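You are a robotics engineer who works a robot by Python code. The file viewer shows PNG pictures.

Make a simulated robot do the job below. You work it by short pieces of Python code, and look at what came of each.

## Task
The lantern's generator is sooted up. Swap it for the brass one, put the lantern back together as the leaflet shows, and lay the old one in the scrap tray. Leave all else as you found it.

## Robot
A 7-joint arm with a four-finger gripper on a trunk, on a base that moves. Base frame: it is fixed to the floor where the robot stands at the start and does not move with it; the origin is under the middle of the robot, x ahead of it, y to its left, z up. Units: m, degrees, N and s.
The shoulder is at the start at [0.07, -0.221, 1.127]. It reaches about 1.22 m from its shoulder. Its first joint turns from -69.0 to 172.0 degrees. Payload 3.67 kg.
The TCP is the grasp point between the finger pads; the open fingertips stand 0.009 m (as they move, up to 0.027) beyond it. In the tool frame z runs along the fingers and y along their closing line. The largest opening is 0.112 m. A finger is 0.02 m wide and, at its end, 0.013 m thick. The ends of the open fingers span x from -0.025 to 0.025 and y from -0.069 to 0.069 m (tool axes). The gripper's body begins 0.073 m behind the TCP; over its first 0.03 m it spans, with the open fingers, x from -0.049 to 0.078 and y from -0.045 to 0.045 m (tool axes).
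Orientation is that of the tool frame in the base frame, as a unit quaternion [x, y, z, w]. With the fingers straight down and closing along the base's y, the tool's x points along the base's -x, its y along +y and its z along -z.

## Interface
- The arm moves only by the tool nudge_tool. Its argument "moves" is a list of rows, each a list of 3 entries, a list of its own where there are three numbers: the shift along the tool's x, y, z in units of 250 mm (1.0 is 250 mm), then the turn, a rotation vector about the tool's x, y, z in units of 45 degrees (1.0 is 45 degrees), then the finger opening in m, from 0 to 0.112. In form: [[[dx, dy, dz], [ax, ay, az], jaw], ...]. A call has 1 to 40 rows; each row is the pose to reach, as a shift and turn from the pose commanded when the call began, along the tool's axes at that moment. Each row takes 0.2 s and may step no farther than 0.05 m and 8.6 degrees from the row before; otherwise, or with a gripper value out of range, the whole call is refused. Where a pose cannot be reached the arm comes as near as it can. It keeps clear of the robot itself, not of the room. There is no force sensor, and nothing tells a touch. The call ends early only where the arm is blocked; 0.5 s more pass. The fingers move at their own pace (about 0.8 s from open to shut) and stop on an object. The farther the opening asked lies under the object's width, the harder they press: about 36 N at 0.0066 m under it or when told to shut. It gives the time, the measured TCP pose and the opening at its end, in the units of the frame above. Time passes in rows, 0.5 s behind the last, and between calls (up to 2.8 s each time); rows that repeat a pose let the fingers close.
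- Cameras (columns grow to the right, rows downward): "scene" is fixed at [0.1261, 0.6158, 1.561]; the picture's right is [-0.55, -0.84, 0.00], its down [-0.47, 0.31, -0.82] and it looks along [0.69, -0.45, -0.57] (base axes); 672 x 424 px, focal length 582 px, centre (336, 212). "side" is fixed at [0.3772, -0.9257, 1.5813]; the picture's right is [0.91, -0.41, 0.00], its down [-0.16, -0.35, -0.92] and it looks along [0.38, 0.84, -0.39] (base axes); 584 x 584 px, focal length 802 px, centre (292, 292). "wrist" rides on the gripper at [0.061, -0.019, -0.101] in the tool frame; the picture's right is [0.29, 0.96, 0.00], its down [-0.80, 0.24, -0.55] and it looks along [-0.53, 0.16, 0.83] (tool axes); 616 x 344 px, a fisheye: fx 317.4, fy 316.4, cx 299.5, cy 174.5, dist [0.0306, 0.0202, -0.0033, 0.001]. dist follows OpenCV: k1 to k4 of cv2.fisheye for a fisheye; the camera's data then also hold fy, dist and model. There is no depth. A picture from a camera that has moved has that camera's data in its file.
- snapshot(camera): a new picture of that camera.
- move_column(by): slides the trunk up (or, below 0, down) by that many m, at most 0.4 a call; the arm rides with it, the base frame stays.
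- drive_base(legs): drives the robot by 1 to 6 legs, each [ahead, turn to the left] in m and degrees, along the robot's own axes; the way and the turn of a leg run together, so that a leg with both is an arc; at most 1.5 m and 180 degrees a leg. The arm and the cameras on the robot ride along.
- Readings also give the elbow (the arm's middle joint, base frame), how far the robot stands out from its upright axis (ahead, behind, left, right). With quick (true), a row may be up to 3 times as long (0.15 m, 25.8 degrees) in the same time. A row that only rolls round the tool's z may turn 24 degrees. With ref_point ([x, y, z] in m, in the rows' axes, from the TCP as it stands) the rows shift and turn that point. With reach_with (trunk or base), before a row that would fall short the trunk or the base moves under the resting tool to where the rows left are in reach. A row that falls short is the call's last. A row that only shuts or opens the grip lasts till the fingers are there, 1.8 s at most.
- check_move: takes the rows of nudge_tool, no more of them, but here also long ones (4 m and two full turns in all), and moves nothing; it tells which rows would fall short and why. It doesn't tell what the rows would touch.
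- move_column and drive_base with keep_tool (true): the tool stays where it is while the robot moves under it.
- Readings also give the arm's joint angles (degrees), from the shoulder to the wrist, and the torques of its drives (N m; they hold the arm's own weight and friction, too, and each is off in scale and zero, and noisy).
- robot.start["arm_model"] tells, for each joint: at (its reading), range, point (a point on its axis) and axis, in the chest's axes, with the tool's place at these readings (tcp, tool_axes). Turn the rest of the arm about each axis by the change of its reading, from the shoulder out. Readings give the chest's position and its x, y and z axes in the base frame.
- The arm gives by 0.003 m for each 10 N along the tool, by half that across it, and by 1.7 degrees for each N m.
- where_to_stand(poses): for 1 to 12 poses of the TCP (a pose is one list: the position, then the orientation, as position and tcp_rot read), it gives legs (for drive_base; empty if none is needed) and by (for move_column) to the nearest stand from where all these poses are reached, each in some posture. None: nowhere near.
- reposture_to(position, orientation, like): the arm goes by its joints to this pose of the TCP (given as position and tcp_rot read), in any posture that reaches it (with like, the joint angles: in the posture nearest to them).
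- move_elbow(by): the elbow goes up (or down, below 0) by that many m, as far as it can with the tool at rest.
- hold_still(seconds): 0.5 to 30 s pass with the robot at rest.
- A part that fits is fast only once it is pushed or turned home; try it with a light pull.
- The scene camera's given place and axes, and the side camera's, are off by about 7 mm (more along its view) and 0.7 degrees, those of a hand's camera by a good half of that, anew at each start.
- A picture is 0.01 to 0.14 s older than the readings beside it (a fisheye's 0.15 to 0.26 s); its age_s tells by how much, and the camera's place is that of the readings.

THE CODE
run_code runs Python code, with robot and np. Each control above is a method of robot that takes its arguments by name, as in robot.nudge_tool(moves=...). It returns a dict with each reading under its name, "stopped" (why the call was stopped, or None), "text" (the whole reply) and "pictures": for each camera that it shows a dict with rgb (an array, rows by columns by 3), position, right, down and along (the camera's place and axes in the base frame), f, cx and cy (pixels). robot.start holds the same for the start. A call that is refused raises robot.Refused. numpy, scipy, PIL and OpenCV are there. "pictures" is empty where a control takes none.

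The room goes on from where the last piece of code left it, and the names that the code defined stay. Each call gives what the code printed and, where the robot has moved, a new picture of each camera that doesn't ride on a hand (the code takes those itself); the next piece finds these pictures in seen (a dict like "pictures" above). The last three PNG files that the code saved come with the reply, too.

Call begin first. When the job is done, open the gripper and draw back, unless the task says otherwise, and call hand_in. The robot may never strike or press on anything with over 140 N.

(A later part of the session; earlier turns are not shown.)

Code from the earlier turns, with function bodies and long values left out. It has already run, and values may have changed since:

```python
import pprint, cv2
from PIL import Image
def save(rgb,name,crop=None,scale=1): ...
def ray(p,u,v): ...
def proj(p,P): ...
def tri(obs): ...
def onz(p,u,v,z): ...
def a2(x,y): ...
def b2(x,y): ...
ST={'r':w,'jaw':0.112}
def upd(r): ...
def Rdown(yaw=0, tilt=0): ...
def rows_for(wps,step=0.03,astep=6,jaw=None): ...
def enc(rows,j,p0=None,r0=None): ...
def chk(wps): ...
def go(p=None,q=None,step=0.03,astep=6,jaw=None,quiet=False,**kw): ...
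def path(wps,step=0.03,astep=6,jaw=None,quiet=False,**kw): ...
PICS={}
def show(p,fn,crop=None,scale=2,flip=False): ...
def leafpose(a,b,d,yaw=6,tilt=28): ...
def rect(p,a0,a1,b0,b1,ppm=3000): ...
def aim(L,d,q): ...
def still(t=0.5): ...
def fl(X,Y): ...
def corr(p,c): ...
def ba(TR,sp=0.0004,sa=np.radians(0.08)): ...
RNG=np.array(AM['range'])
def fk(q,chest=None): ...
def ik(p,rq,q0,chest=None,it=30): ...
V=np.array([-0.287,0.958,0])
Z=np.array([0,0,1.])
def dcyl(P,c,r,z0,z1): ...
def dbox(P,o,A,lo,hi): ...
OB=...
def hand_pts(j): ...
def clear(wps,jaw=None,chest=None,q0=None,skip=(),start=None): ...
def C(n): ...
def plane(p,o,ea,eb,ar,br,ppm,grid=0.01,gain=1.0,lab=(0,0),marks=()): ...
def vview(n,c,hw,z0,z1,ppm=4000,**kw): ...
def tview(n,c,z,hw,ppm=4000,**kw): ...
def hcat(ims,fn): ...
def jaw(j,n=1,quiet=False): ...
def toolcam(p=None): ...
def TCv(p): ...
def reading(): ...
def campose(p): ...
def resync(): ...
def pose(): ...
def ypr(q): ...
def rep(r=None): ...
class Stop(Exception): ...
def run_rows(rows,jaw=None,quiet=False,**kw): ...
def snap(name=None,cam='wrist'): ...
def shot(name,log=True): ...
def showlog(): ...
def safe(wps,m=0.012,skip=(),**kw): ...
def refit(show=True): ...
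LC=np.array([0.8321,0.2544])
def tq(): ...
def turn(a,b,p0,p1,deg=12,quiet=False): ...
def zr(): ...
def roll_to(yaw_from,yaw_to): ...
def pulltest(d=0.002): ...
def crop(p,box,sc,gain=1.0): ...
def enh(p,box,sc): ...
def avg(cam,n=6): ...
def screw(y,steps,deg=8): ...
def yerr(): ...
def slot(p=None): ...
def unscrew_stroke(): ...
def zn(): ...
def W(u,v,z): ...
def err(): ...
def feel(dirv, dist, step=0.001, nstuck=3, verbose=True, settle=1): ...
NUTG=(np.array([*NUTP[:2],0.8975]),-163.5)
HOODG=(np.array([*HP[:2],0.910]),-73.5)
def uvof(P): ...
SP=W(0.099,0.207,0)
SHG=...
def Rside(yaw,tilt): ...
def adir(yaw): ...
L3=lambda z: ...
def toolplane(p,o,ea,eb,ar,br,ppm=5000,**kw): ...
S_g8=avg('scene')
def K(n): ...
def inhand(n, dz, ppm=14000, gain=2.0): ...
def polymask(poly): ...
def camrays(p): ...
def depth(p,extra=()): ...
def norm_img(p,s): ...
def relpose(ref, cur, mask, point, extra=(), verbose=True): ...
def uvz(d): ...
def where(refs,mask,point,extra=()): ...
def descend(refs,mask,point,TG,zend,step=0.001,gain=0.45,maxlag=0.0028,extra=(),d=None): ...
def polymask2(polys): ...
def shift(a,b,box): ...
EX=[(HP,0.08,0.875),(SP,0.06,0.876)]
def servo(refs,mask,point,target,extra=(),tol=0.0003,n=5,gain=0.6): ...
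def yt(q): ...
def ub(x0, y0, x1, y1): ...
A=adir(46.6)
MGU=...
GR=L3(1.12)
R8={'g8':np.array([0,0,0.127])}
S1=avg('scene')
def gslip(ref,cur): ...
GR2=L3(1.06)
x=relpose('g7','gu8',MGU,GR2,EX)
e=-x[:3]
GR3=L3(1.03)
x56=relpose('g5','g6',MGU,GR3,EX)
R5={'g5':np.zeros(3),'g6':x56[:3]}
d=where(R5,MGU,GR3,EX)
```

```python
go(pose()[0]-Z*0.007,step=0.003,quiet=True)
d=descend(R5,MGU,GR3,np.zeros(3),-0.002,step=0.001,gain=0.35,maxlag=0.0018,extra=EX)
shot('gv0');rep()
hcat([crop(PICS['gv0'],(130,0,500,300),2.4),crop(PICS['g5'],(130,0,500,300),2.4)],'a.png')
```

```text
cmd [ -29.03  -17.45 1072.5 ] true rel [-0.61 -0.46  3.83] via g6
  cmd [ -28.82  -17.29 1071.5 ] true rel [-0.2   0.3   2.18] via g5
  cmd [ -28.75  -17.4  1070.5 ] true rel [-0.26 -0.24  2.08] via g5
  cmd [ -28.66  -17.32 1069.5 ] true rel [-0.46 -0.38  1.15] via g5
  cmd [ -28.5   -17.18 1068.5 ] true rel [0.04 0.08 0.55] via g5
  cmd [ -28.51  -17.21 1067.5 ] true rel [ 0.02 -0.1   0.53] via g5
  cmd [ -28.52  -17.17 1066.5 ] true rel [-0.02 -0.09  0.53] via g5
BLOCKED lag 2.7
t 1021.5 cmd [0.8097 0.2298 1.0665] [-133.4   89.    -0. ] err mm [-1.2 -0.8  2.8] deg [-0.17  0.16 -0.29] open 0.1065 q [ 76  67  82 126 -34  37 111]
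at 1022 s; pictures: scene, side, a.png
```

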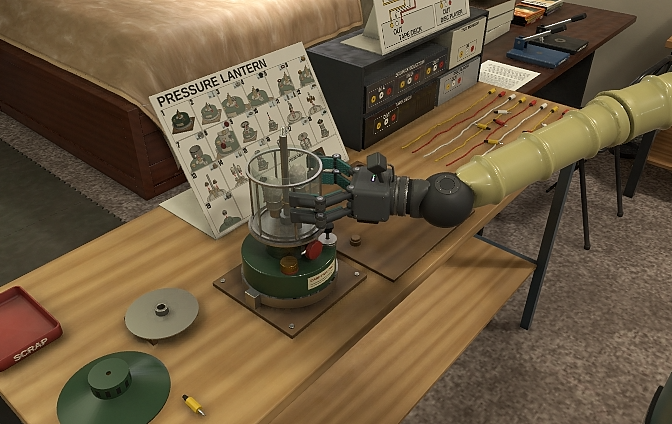

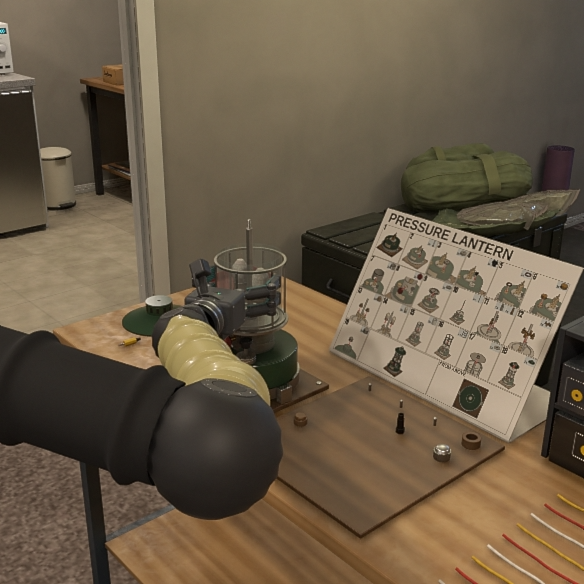

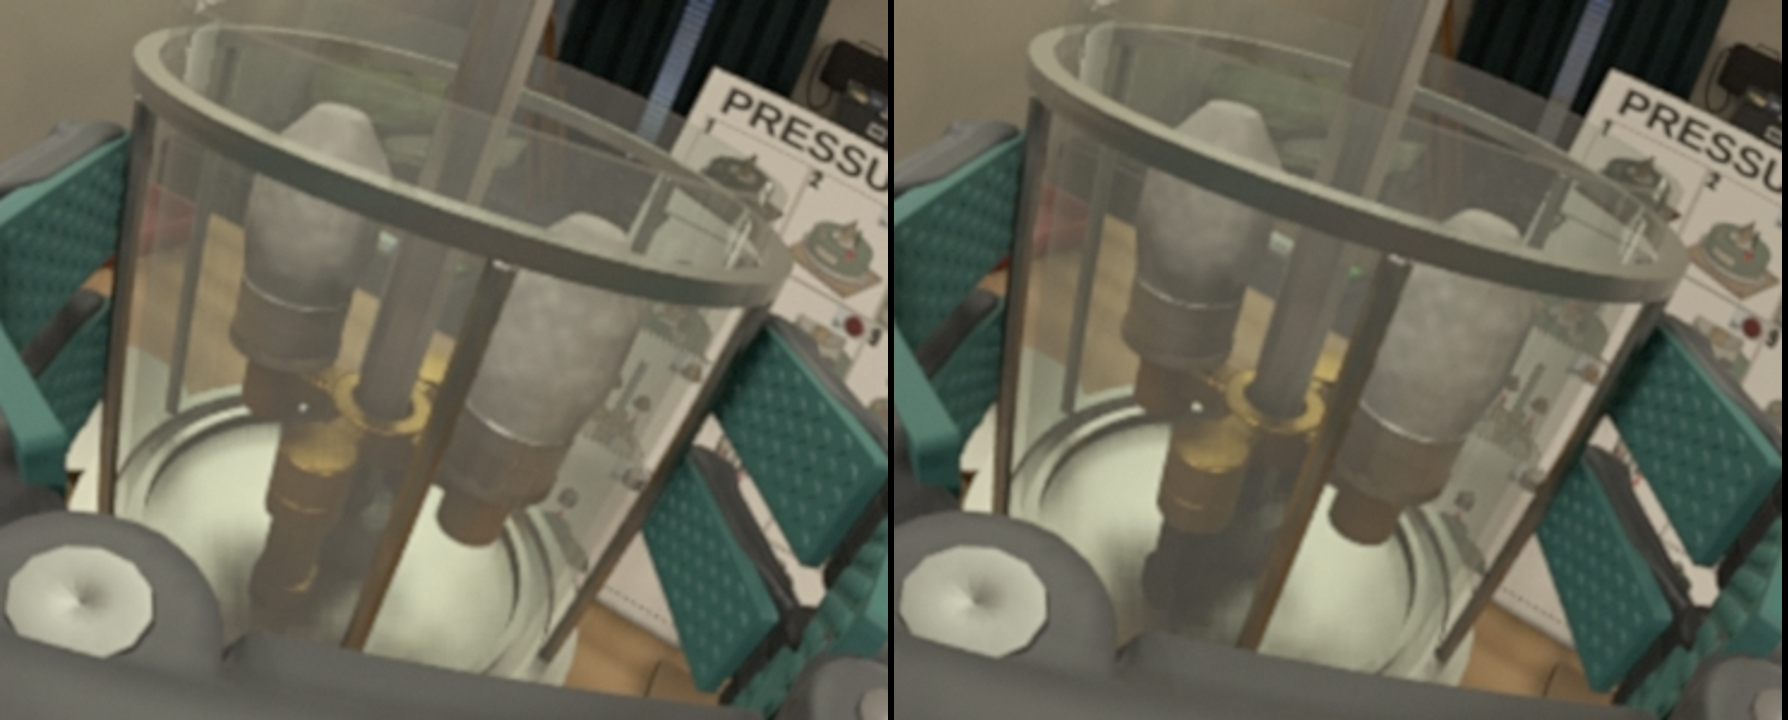

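```python
go(pose()[0]+Z*0.0022,quiet=True)
jaw(0.107,2);jaw(0.112,3)
go(pose()[0]-A*0.0165,step=0.005)
shot('gv1')
go(pose()[0]-A*0.06+Z*0.005,step=0.015)
go(q=PICS['g2']['cmd'][1])
shot('gv2')
hcat([crop(PICS['gv1'],(130,0,500,300),2.4),crop(PICS['g3'],(130,0,500,300),2.4)],'a.png')
hcat([crop(PICS['gv2'],(150,0,460,280),2.8),crop(PICS['g2'],(150,0,460,280),2.8)],'b.png')
OB['globe']=lambda P:np.minimum(dcyl(P,LC,0.069,0.9,1.003),dcyl(P,LC,0.062,1.0,1.117))
for n in ['s0','s1','s2','s3','s4','s5','h0','h1','h2','h3','h4','h5','n14','n15','n16','n17','n18']:
    print(n,uvz(PICS[n]['cmd'][0]-L3(0)),yt(PICS[n]['cmd'][1]),PICS[n]['open'])
print(SHG,HOODG,NUTG)
```

```text
t 1023.0 cmd [0.8097 0.2298 1.0687] [-133.4   89.    -0. ] err mm [-1.2 -0.5  0.4] deg [-0.1   0.19 -0.36] open 0.1067 q [ 76  67  82 126 -34  37 111] 
t 1024.0 cmd [0.8097 0.2298 1.0687] [-133.4   89.    -0. ] err mm [-1.7 -0.5  0.1] deg [-0.1   0.19 -0.21] open 0.1118 q [ 76  67  82 126 -34  37 111] 
t 1025.1 cmd [0.7984 0.2178 1.0687] [-133.4   89.    -0. ] err mm [-2.  -0.7 -0.6] deg [-0.17  0.16 -0.29] open 0.1118 q [ 75  69  83 128 -34  37 111] 
t 1027.0 cmd [0.7572 0.1742 1.0737] [-133.4   89.    -0. ] err mm [-2.9 -0.3 -0.9] deg [-0.1   0.19 -0.21] open 0.1118 q [ 74  76  82 134 -37  37 112] 
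t 1027.7 cmd [0.7572 0.1742 1.0737] [-133.4   85.     0. ] err mm [-1.3  0.  -0.6] deg [-0.18 -0.14 -0.14] open 0.1118 q [ 77  76  80 135 -29  35 106] 
s0 [ -86.75   44.41 1161.54] (array([ 0.629, -0.229, -0.743]), array([-0.698,  0.254, -0.669])) 0.1119
s1 [ -72.08  -55.43 1133.82] (array([ 0.579,  0.579, -0.574]), array([-0.406, -0.406, -0.819])) 0.1119
s2 [   0.     0.  1146.5] (array([ 0.,  0., -1.]), array([-0.284,  0.959,  0.   ])) 0.04
s3 [   0.     0.  1154.5] (array([ 0.,  0., -1.]), array([-0.284,  0.959,  0.   ])) 0.0178
s4 [   1.1     0.19 1240.  ] (array([ 0.,  0., -1.]), array([-0.284,  0.959,  0.   ])) 0.0178
s5 [ 99.01 207.03 960.  ] (array([ 0.,  0., -1.]), array([-0.284,  0.959,  0.   ])) 0.0399
h0 [   0.    0. 1168.] (array([ 0.,  0., -1.]), array([-0.5  ,  0.866,  0.   ])) 0.0535
h1 [   0.    0. 1168.] (array([ 0.,  0., -1.]), array([0.342, 0.94 , 0.   ])) 0.0535
h2 [   0.    0. 1230.] (array([ 0.,  0., -1.]), array([-0.284,  0.959,  0.   ])) 0.0803
h3 [   0.    0. 1168.] (array([ 0.,  0., -1.]), array([-0.284,  0.959,  0.   ])) 0.0803
h4 [   0.    0. 1280.] (array([ 0.,  0., -1.]), array([-0.284,  0.959,  0.   ])) 0.0518
h5 [ 25.   345.05 970.  ] (array([ 0.,  0., -1.]), array([-0.284,  0.959,  0.   ])) 0.0801
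n14 [   0.      0.   1196.33] (array([ 0.,  0., -1.]), array([-0.623, -0.783,  0.   ])) 0.0215
n15 [   0.      0.   1198.67] (array([ 0.,  0., -1.]), array([ 0.948, -0.317,  0.   ])) 0.0217
n16 [   0.    0. 1250.] (array([ 0.,  0., -1.]), array([ 0.948, -0.317,  0.   ])) 0.0217
n17 [  75.01 -375.05  920.  ] (array([ 0.,  0., -1.]), array([0.959, 0.284, 0.   ])) 0.0217
n18 [  75.01 -375.05  940.  ] (array([ 0.,  0., -1.]), array([0.959, 0.284, 0.   ])) 0.045
(array([0.8675, 0.4811, 0.9055]), -73.5) (array([0.757 , 0.5921, 0.91  ]), -73.5) (array([ 1.0116, -0.0833,  0.8975]), -163.5)
at 1028 s; pictures: scene, side, a.png, b.png
```

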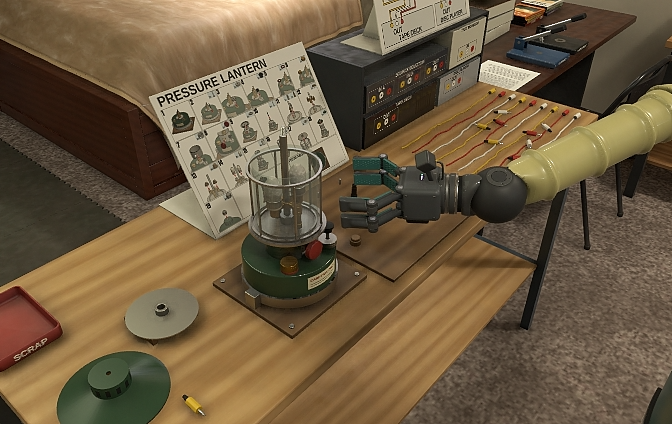

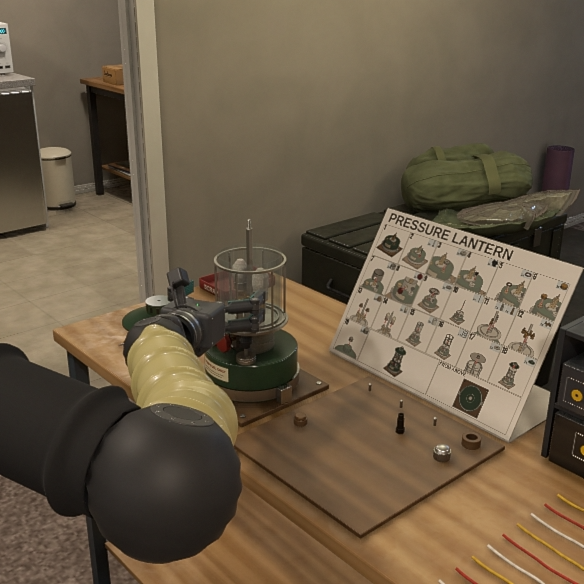

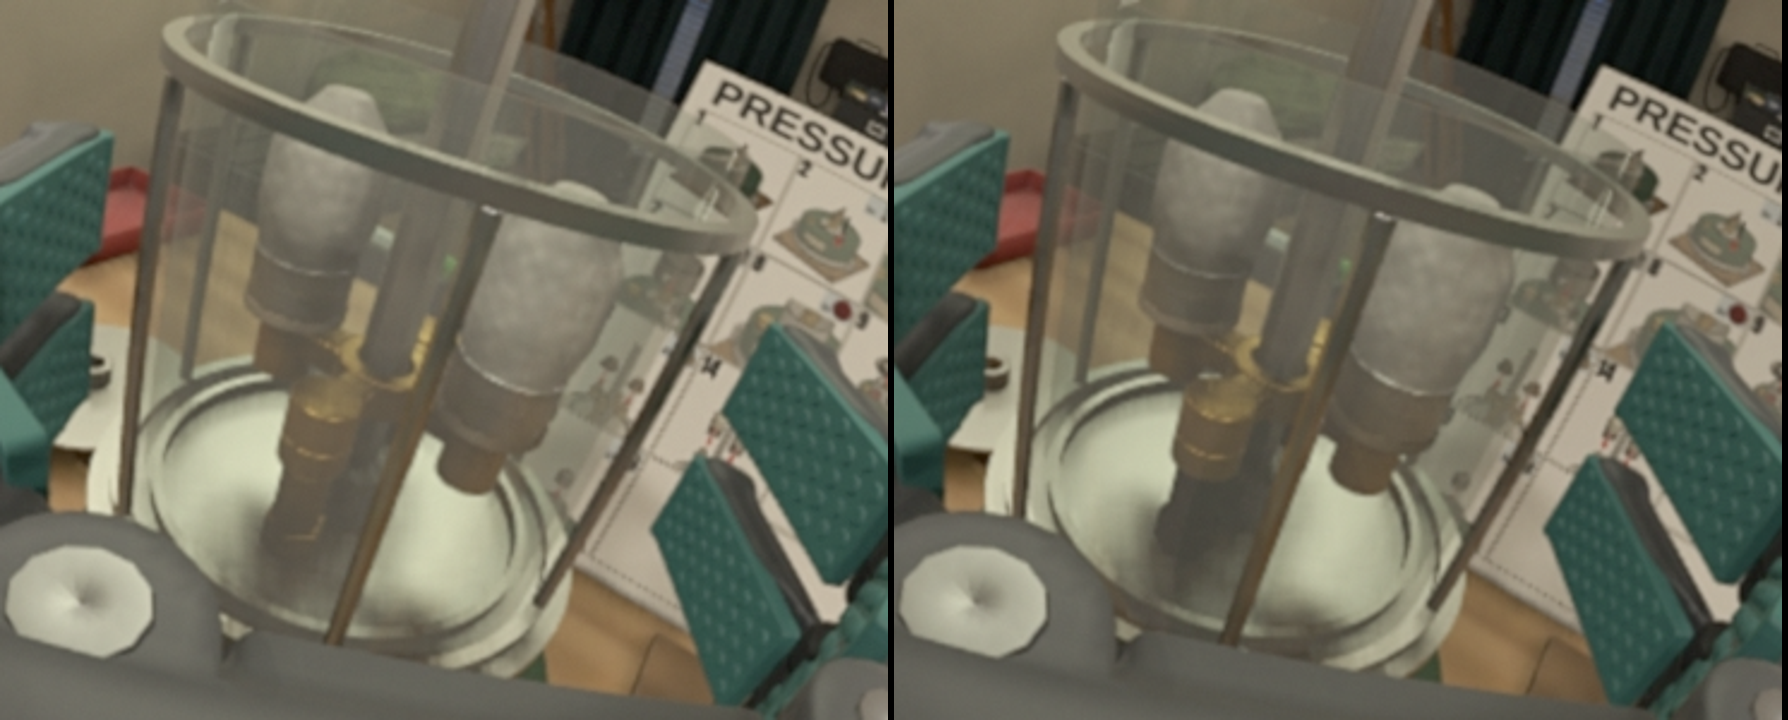

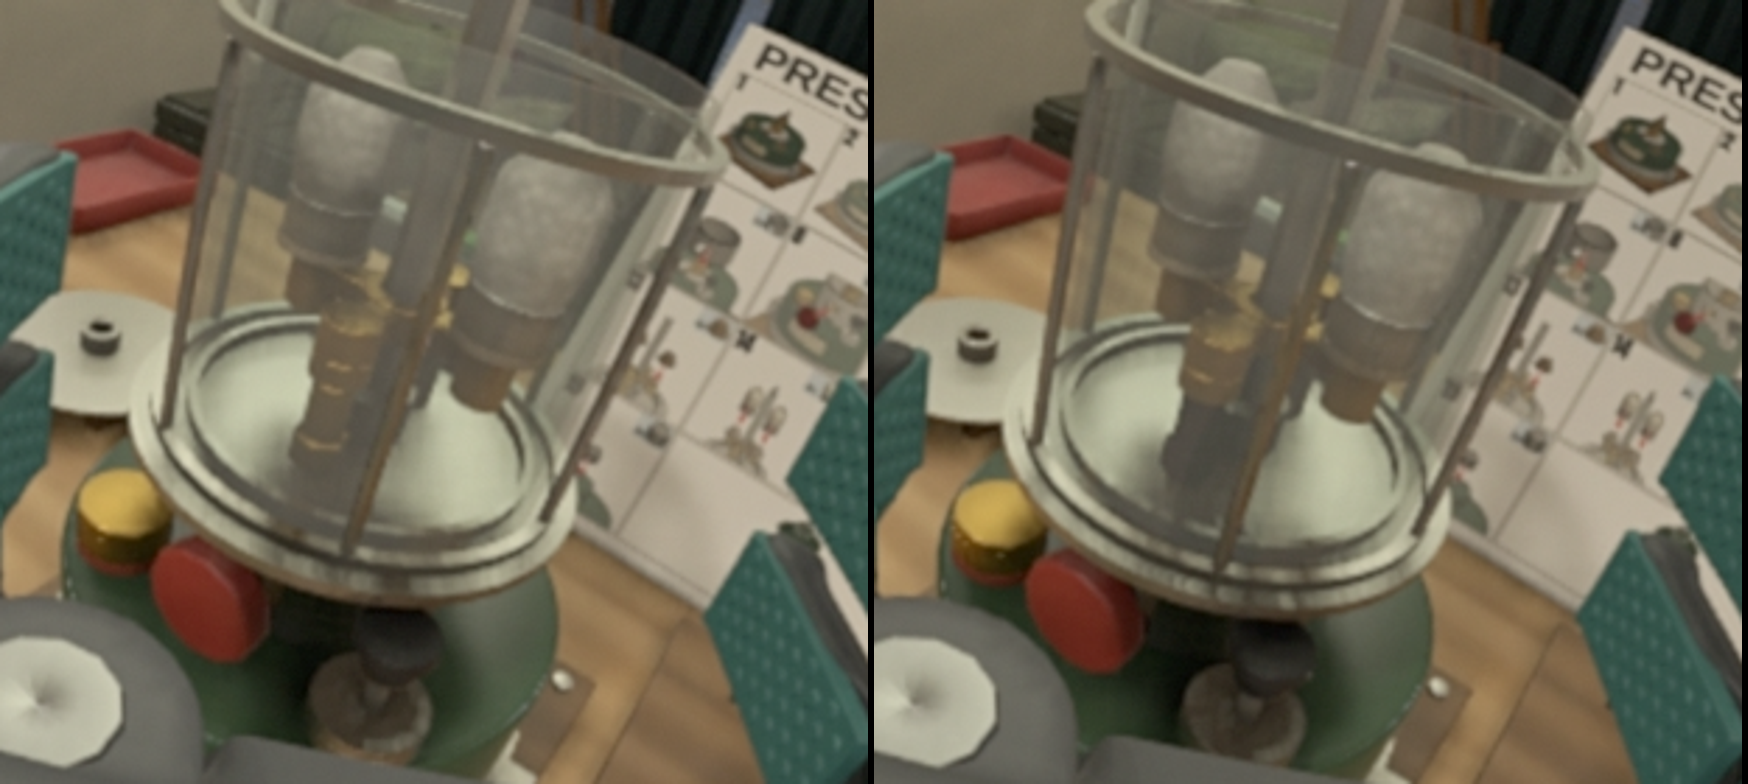

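```python
QS=Rdown(-73.5)
p5=PICS['s5']['cmd'][0]
wps=[(W(-0.13,-0.05,1.16),Rside(46.6,80)),(W(-0.15,0.04,1.22),Rside(70,55)),(W(-0.10,0.10,1.24),Rside(106.5,10)),(W(0.0,0.18,1.2),QS),(np.r_[p5[:2],1.10],QS),(p5,QS)]
c,q=clear(wps)
chk(wps)
if c>0.02:
    path(wps[:4])
    jaw(0.04,2)
    safe(wps[4:],m=0.015)
    shot('sh0')
    hcat([crop(PICS['sh0'],(130,0,530,300),2.2),crop(PICS['s5'],(130,0,530,300),2.2)],'a.png')
    hcat([crop(PICS['s2'],(130,0,530,300),2.2),crop(PICS['s3'],(130,0,530,300),2.2)],'b.png')
    hcat([crop(PICS['s4'],(130,0,530,300),2.2),crop(PICS['h4'],(130,0,530,300),2.2)],'c.png')
```

```text
clear {'arm:top': 0.032} ikerr 0.0 q [100.  14.  63.  71. 108.  70. -35.] elbow [0.69 0.06 1.33]
every row is in reach
t 1033.6 cmd [0.7804 0.4268 1.2   ] [-73.5   0.    0. ] err mm [-1.2  0.2 -2.4] deg [-0.09  0.07  0.01] open 0.1118 q [116  23  70  89 114  82 -27] 
t 1034.6 cmd [0.7804 0.4268 1.2   ] [-73.5   0.    0. ] err mm [-1.7 -0.2 -1.9] deg [-0.09  0.07  0.17] open 0.0403 q [116  23  70  89 114  82 -27] 
clear {'hand:shT': 0.042, 'arm:top': 0.03} ikerr 0.0 q [ 99.  14.  64.  71. 106.  71. -35.] elbow [0.69 0.06 1.33]
t 1037.0 cmd [0.8675 0.4811 0.96  ] [-73.5   0.    0. ] err mm [-2.4 -1.8  0. ] deg [-0.09  0.07  0.17] open 0.0403 q [ 99  14  64  72 106  71 -34]
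at 1037 s; pictures: scene, side, a.png, b.png, c.png
```

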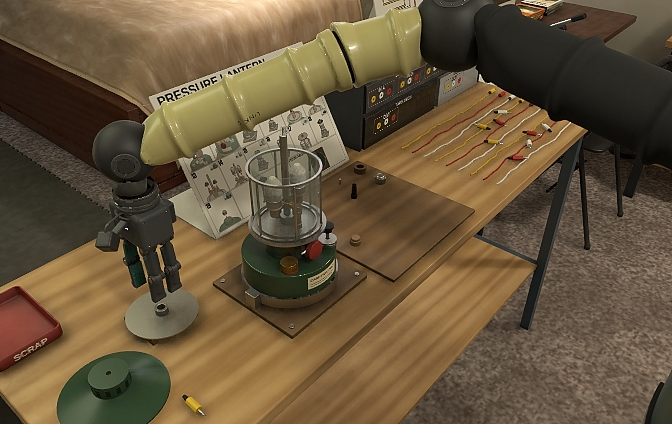

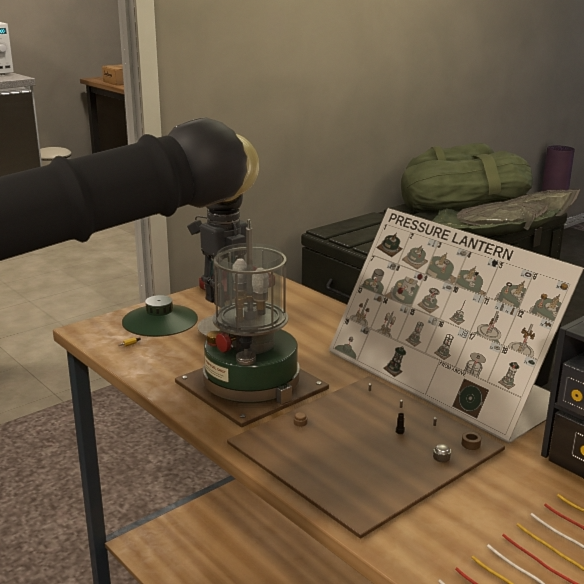

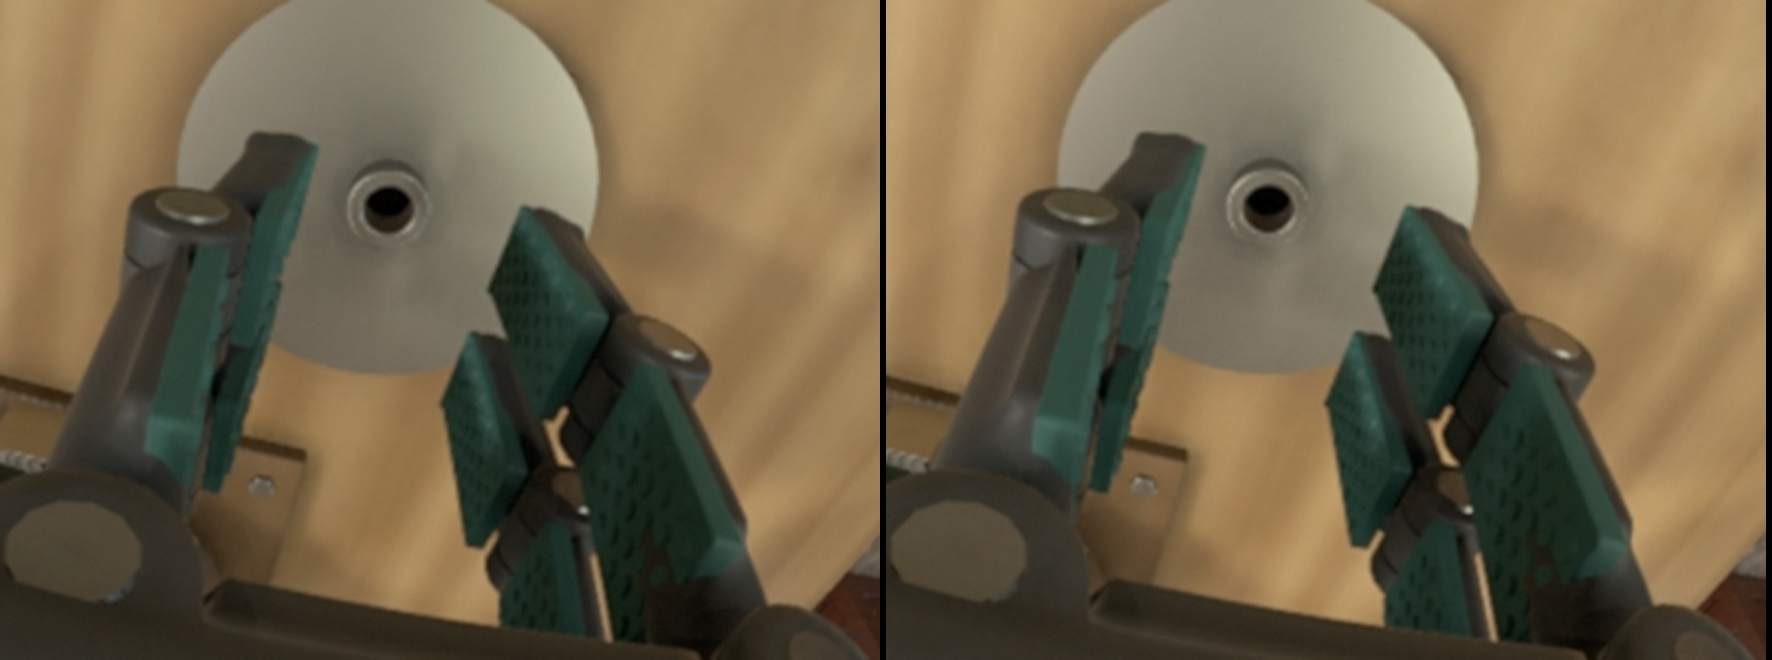

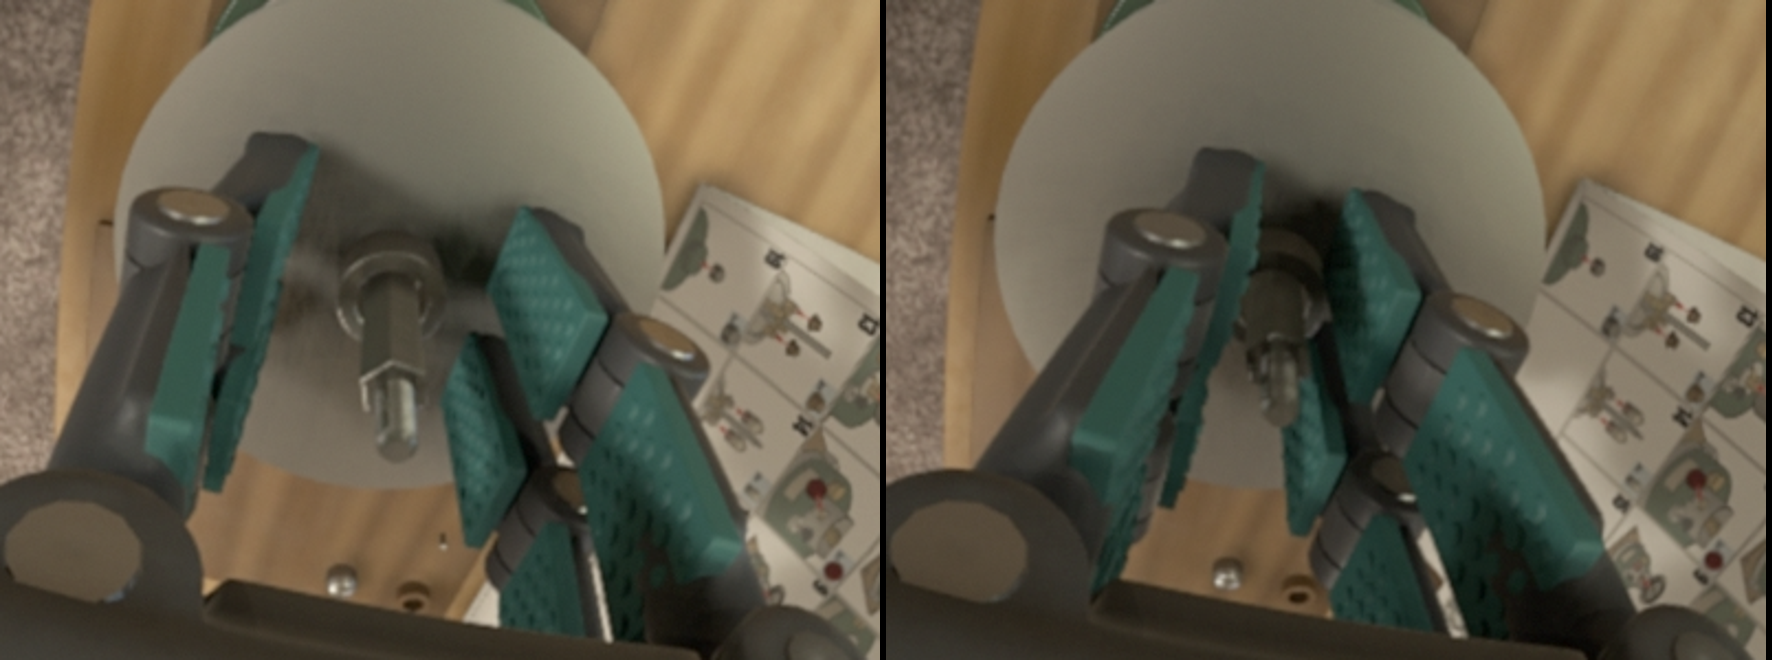

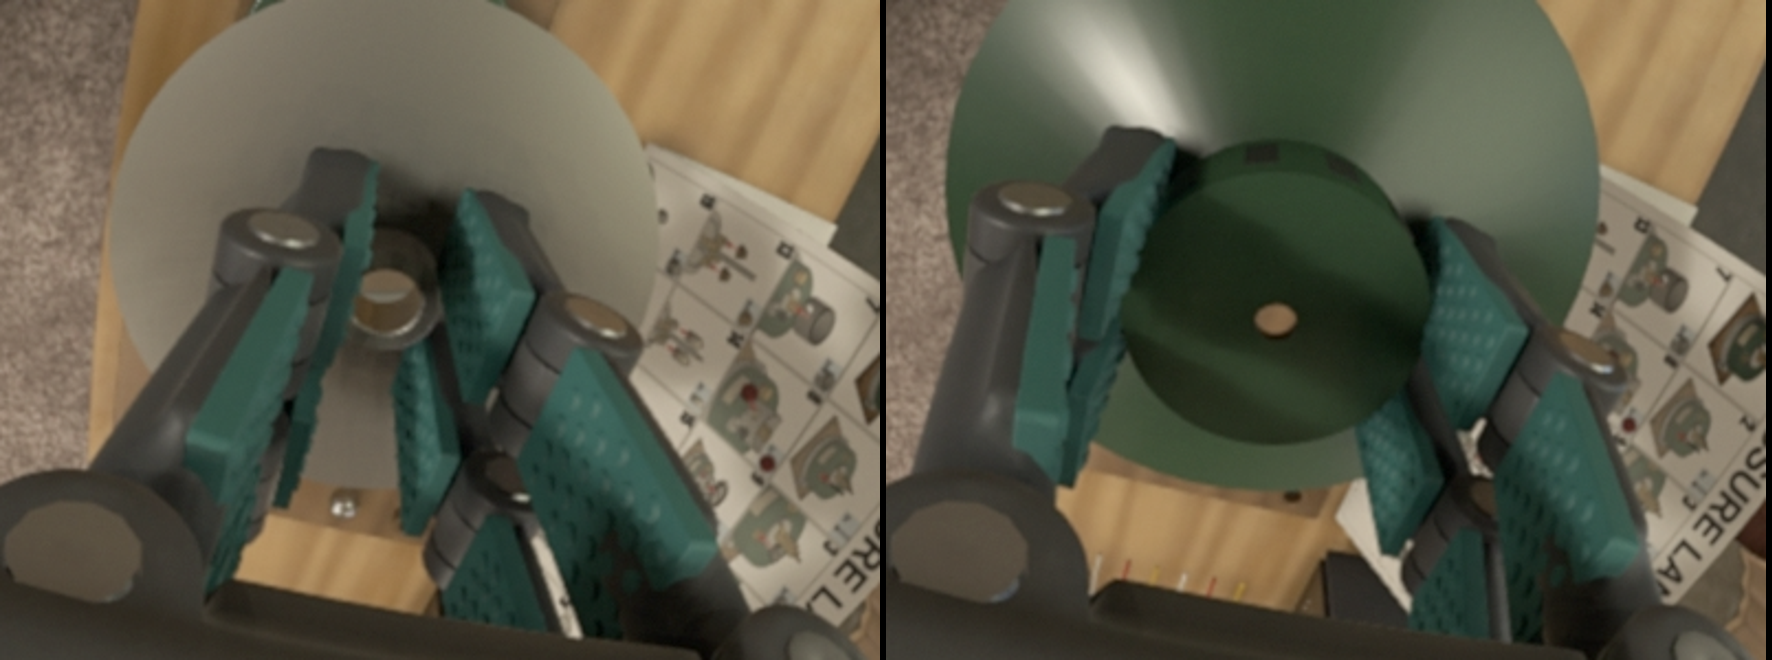

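```python
clear([(SHG[0],QS)])
q=np.array(ST['r']['joint angles']);_,_,pts,_=fk(q,None);print(np.round(pts,3), ST['r']['elbow'])
```

```text
clear {'hand:table': 0.015, 'hand:hoodT': 0.041, 'hand:shT': -0.012, 'arm:globe': 0.019, 'arm:top': 0.001} ikerr 0.0 q [ 95.  13.  63.  70. 105.  68. -35.] elbow [0.69 0.07 1.3 ]
[[ 0.151  0.057  1.265]
 [ 0.18  -0.024  1.265]
 [ 0.334 -0.01   1.289]
 [ 0.692  0.056  1.329]
 [ 0.77   0.187  1.289]
 [ 0.865  0.481  1.183]
 [ 0.865  0.481  1.128]] [0.6919, 0.058, 1.3283]
at 1037 s; pictures: none, as the robot has not moved
```

```python
r=upd(robot.move_elbow(by=0.14));rep();print(ST['r']['elbow'],ST['r']['chest position'])
clear([(SHG[0],QS)])
q=np.array(ST['r']['joint angles']);_,_,pts,_=fk(q,None);print(np.round(pts,3))
shot('sh1')
MS=polymask2([[(30,688),(150,520),(210,430),(300,400),(365,180),(480,110),(565,115),(480,440),(450,520),(650,540),(645,360),(680,290),(700,180),(800,190),(830,280),(920,300),(970,540),(1060,545),(1130,688)]])
x=relpose('s5','sh1',MS,SP+Z*0.88 if len(SP)==3 else np.r_[SP,0.88],EX)
```

```text
t 1039.3 cmd [0.8675 0.4811 0.96  ] [-73.5   0.    0. ] err mm [-1.3 -2.7 -1.2] deg [0.07 0.09 0.01] open 0.0403 q [116  -3  25  72 152  50 -53] 
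[0.619, 0.1802, 1.4606] [0.042, 0.1608, 1.2647]
clear {'hand:table': 0.015, 'hand:hoodT': 0.041, 'hand:shT': -0.012} ikerr 0.0 q [112.  -4.  24.  70. 151.  48. -53.] elbow [0.63 0.19 1.43]
[[ 0.154  0.056  1.265]
 [ 0.183 -0.024  1.265]
 [ 0.312  0.031  1.333]
 [ 0.62   0.178  1.464]
 [ 0.717  0.279  1.39 ]
 [ 0.868  0.48   1.182]
 [ 0.868  0.48   1.127]]
rel uvz mm [-1.69 -0.   -0.03] rot uvz deg [-0.14  0.05  0.06] res 0.0036
at 1040 s; pictures: scene, side
```

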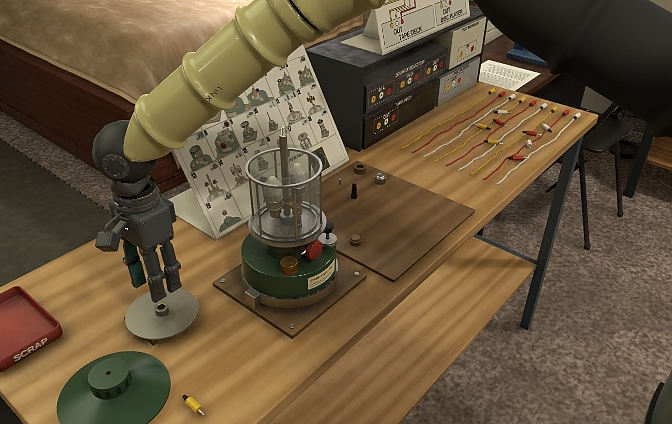

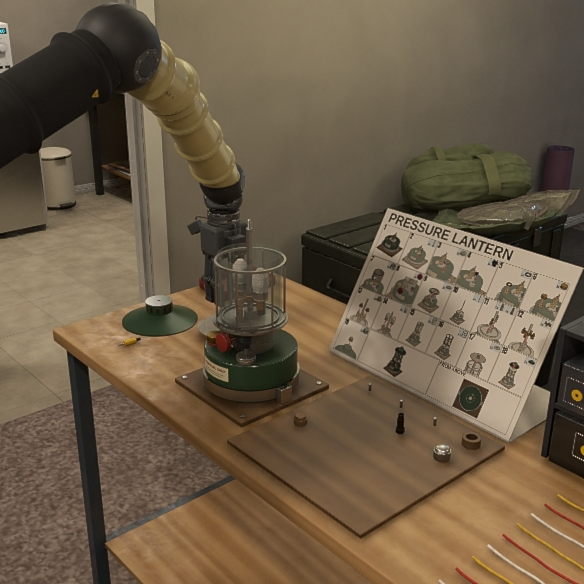

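```python
print(RNG)
r=upd(robot.move_elbow(by=-0.03));rep()
c,_=clear([(SHG[0],QS)],skip=('shT',))
SPt=np.r_[SP[:2],0.885]
RS5={'s5':np.array([0,0,0.0545])}
d=servo(RS5,MS,SPt,[0,0,0.0545],EX)
go(pose()[0]-Z*0.045,step=0.008)
shot('sh2')
print('hub vs s2',shift('s2','sh2',(278,100,338,160)))
hcat([crop(PICS['sh2'],(180,40,460,240),3.1),crop(PICS['s2'],(180,40,460,240),3.1)],'a.png')
```

```text
[[ -66.  170.]
 [ -23.  147.]
 [-147.  147.]
 [   2.  144.]
 [-164.  164.]
 [-115.  115.]
 [-172.  172.]]
t 1040.8 cmd [0.8675 0.4811 0.96  ] [-73.5   0.    0. ] err mm [-1.  -3.  -0.8] deg [0.   0.   0.01] open 0.0403 q [112   4  37  72 135  56 -45] 
clear {'hand:table': 0.015, 'hand:hoodT': 0.041} ikerr 0.0 q [108.   3.  36.  70. 134.  53. -45.] elbow [0.66 0.14 1.4 ]
  cmd [ 99.01 207.03 960.  ] true rel [-1.67 -0.06 54.67] via s5
  cmd [100.02 207.06 959.9 ] true rel [-0.11 -0.37 53.31] via s5
  cmd [100.08 207.29 960.61] true rel [ 0.24 -0.53 53.95] via s5
  cmd [ 99.94 207.61 960.94] true rel [ 0.57  0.59 53.73] via s5
  cmd [ 99.6  207.25 961.4 ] true rel [-0.19  0.39 54.84] via s5
t 1047.3 cmd [0.8682 0.4813 0.9162] [-73.5   0.    0. ] err mm [-0.7  0.2 -0.8] deg [-0.09  0.07  0.17] open 0.0403 q [109   3  37  70 134  54 -44] 
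hub vs s2 None
at 1048 s; pictures: scene, side, a.png
```

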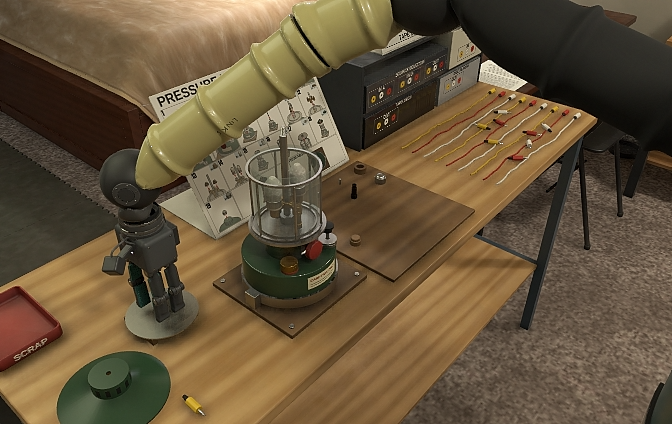

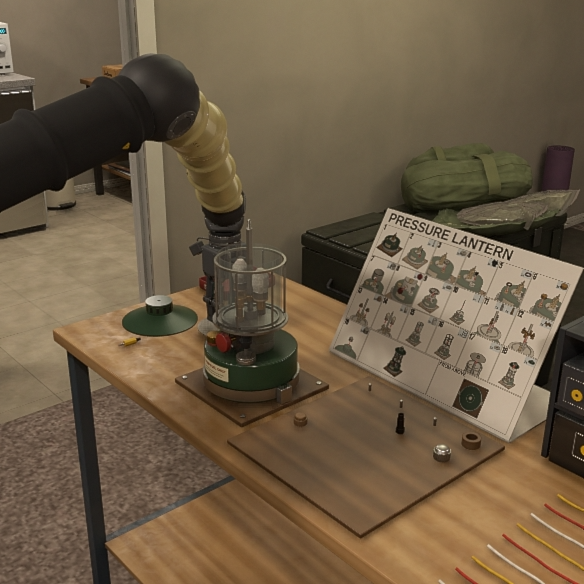

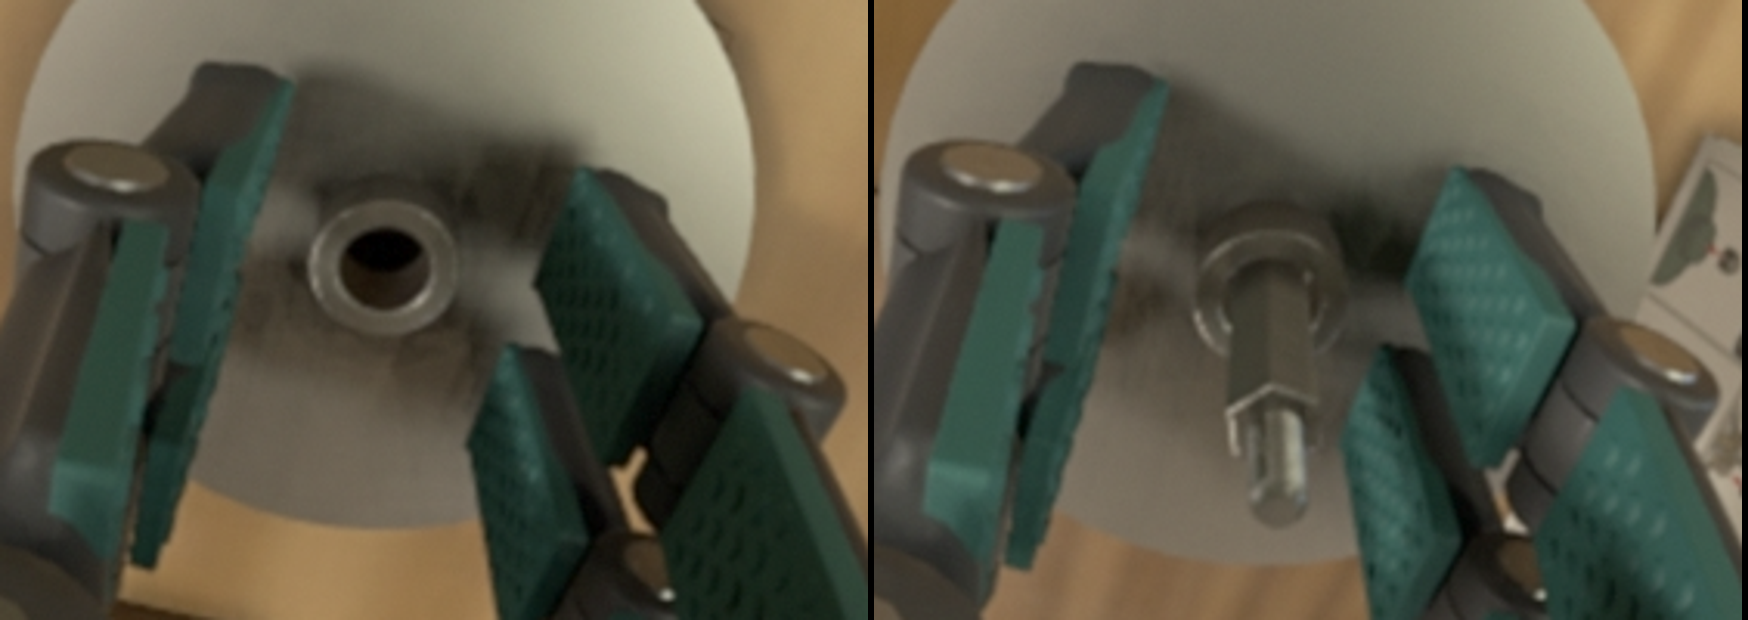

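```python
from scipy.ndimage import map_coordinates as mc_, gaussian_filter as gf_
from scipy.optimize import least_squares
def circfit(n,c0,r,mask,fitr=False,w=5,fixz=False,draw=None,it=3,thr=3.0):
    # circle normal to the tool's z, centre in tool axes
    a=K(n);t,q=PICS[n]['cmd'];img=np.stack([gf_(PICS[n]['rgb'][...,i].astype(float),0.8) for i in range(3)],-1)
    th=np.radians(np.arange(0,360,3.));x=np.r_[np.array(c0,float),r]
    def pts(x,th,dr=0): return proj(a,t+q.apply(np.c_[x[0]+(x[3]+dr)*np.cos(th),x[1]+(x[3]+dr)*np.sin(th),np.full(len(th),x[2])]))
    for k in range(it):
        uv=pts(x,th);nn=pts(x,th,0.0005)-uv;nn/=np.linalg.norm(nn,axis=1)[:,None]
        ok=(uv[:,0]>8)&(uv[:,0]<608)&(uv[:,1]>6)&(uv[:,1]<336);ok[ok]&=mask[uv[ok,1].astype(int),uv[ok,0].astype(int)]
        ww=w if k==0 else 2.5
        s=np.arange(-ww,ww+.01,0.25);S=uv[ok][:,None]+nn[ok][:,None]*s[None,:,None]
        I=np.stack([mc_(img[...,i],[S[...,1],S[...,0]],order=3,mode='nearest') for i in range(3)],-1)
        g=np.linalg.norm(np.gradient(I,0.25,axis=1),axis=2);j=g.argmax(1);good=(g.max(1)>thr)&(j>0)&(j<len(s)-1)
        E=S[np.arange(len(j)),j][good];T=th[ok][good];N=nn[ok][good]
        free=[0,1]+([] if fixz else [2])+([3] if fitr else [])
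        def f(y):
            xx=x.copy();xx[free]=y;return ((pts(xx,T)-E)*N).sum(1)
        so=least_squares(f,x[free],loss='cauchy',f_scale=0.3,x_scale=1e-3);x[free]=so.x
    if draw:
        im=cv2.resize(PICS[n]['rgb'],None,fx=3,fy=3,interpolation=cv2.INTER_CUBIC)
        for e in pts(x,th): cv2.circle(im,(int(e[0]*3+1),int(e[1]*3+1)),1,(255,0,0),-1)
        for e in E: cv2.circle(im,(int(e[0]*3+1),int(e[1]*3+1)),2,(0,255,255),-1)
        Image.fromarray(im[:800,400:1500]).save(draw)
    print(n,'centre tool mm',np.round(x*1e3,2),'n',len(T),'mad px',round(float(np.median(np.abs(so.fun))),2))
    return x
xs=circfit('s2',[0,0,0.029],0.057,MS,fitr=True,fixz=True,w=12,draw='a.png')
RSH=xs[3]
xs2=circfit('s2',xs[:3],RSH,MS)
xh=circfit('sh2',[0,0,0.039],RSH,MS,w=8,draw='b.png')
```

```text
s2 centre tool mm [ 1.16  1.01 29.   59.41] n 51 mad px 0.2
s2 centre tool mm [ 1.16  0.98 29.   59.41] n 51 mad px 0.22
sh2 centre tool mm [ 1.58 -0.66 37.97 59.41] n 53 mad px 0.03
at 1048 s; pictures: a.png, b.png
```

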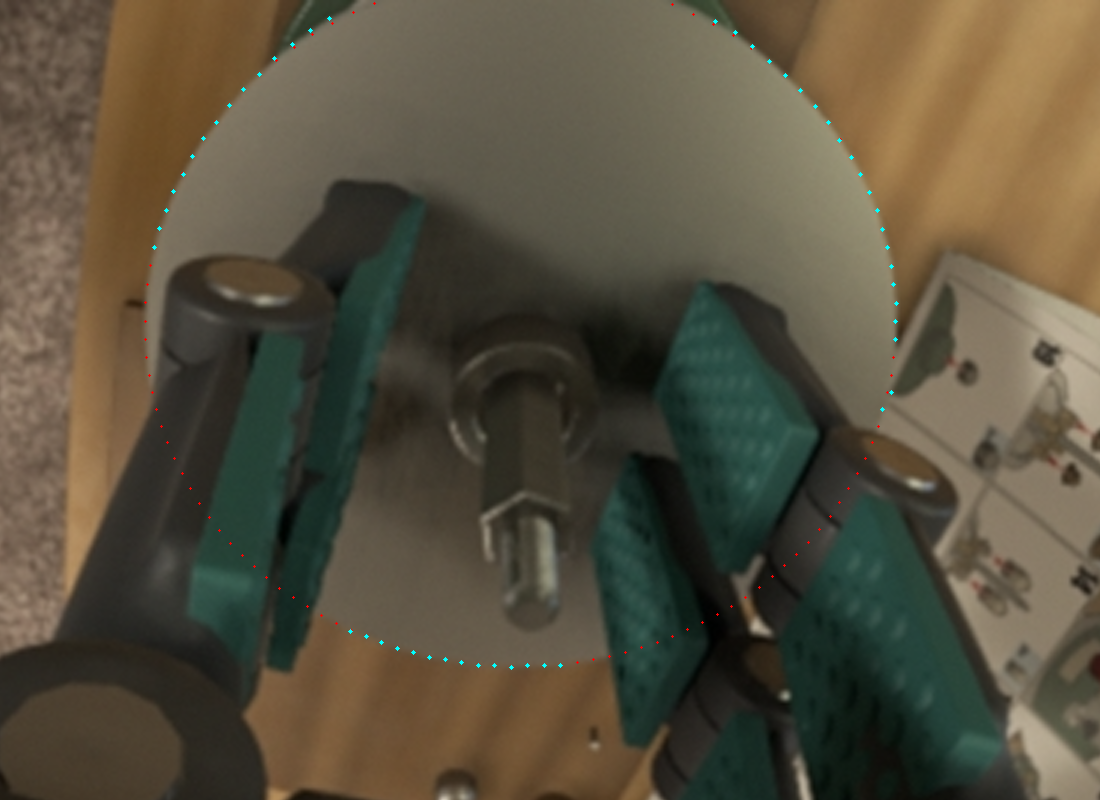

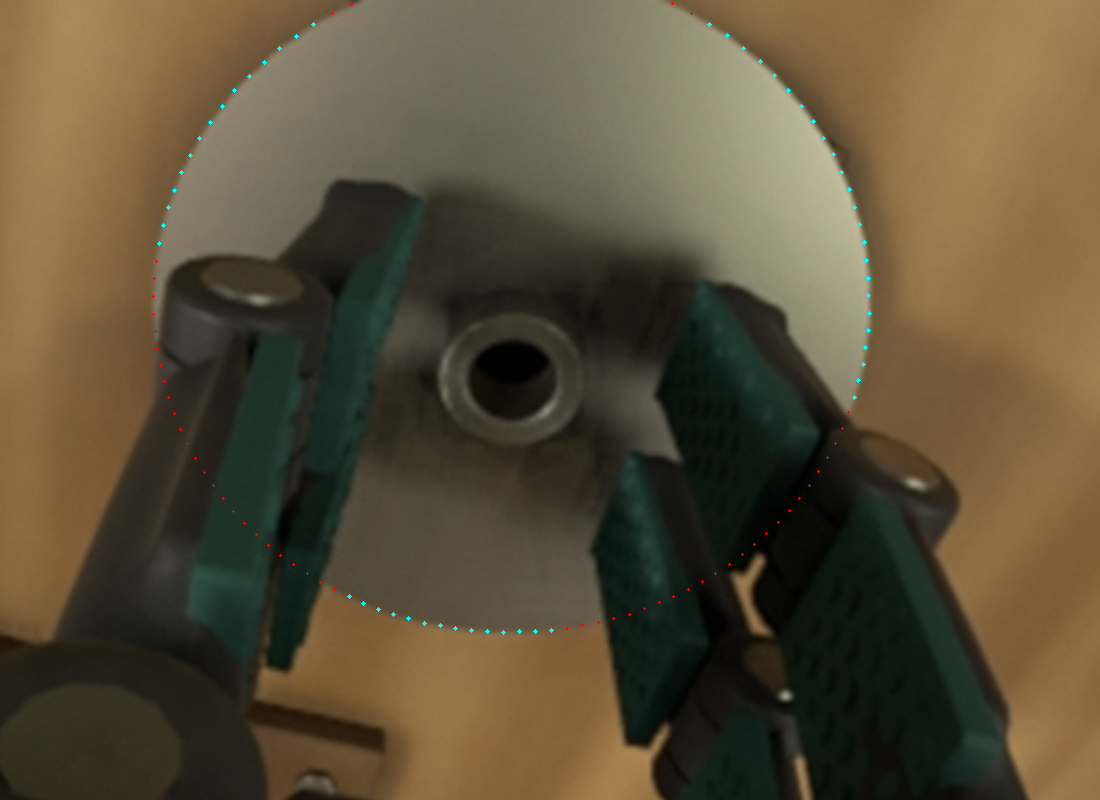

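```python
MS2=polymask2([[(30,688),(150,520),(210,430),(300,400),(430,190),(530,125),(620,130),(590,420),(560,520),(610,540),(605,320),(650,290),(660,160),(760,175),(790,260),(860,290),(950,540),(1060,545),(1130,688)]])
x3=circfit('s3',[0.001,0,0.029],RSH,MS2);x4=circfit('s4',[0.001,0,0.029],RSH,MS2)
dt=xh[:3]-x4[:3]
go(pose()[0]+QS.apply(dt),step=0.003)
shot('sh3');xh=circfit('sh3',x4[:3],RSH,MS)
jaw(0.024,2);jaw(0.0,3)
shot('sh4');xh=circfit('sh4',x4[:3],RSH,MS2)
go(pose()[0]+Z*0.02,step=0.005)
shot('sh5');xh=circfit('sh5',x4[:3],RSH,MS2,draw='a.png')
```

```text
s3 centre tool mm [ 0.84 -0.17 28.87 59.41] n 46 mad px 0.06
s4 centre tool mm [ 0.81 -0.16 29.06 59.41] n 46 mad px 0.05
t 1048.6 cmd [0.8675 0.4819 0.9073] [-73.5   0.    0. ] err mm [-0.4 -0.4 -1.3] deg [-0.09  0.07  0.17] open 0.0403 q [108   3  37  70 133  53 -44] 
sh3 centre tool mm [ 0.4   0.25 29.22 59.41] n 53 mad px 0.04
t 1049.9 cmd [0.8675 0.4819 0.9073] [-73.5   0.    0. ] err mm [-0.1 -0.6 -1.1] deg [-0.09  0.07  0.17] open 0.0231 q [108   3  37  70 133  53 -44] 
t 1050.9 cmd [0.8675 0.4819 0.9073] [-73.5   0.    0. ] err mm [-0.3 -1.1 -1.1] deg [-0.09  0.07  0.17] open 0.0179 q [108   3  37  70 133  53 -44] 
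sh4 centre tool mm [ 0.71 -0.09 29.2  59.41] n 50 mad px 0.03
t 1052.9 cmd [0.8675 0.4819 0.9273] [-73.5   0.    0. ] err mm [-1.1 -1.2 -0.6] deg [-0.09  0.07  0.17] open 0.0179 q [109   4  37  70 133  54 -44] 
sh5 centre tool mm [ 0.72 -0.08 29.25 59.41] n 50 mad px 0.02
at 1053 s; pictures: scene, side, a.png
```

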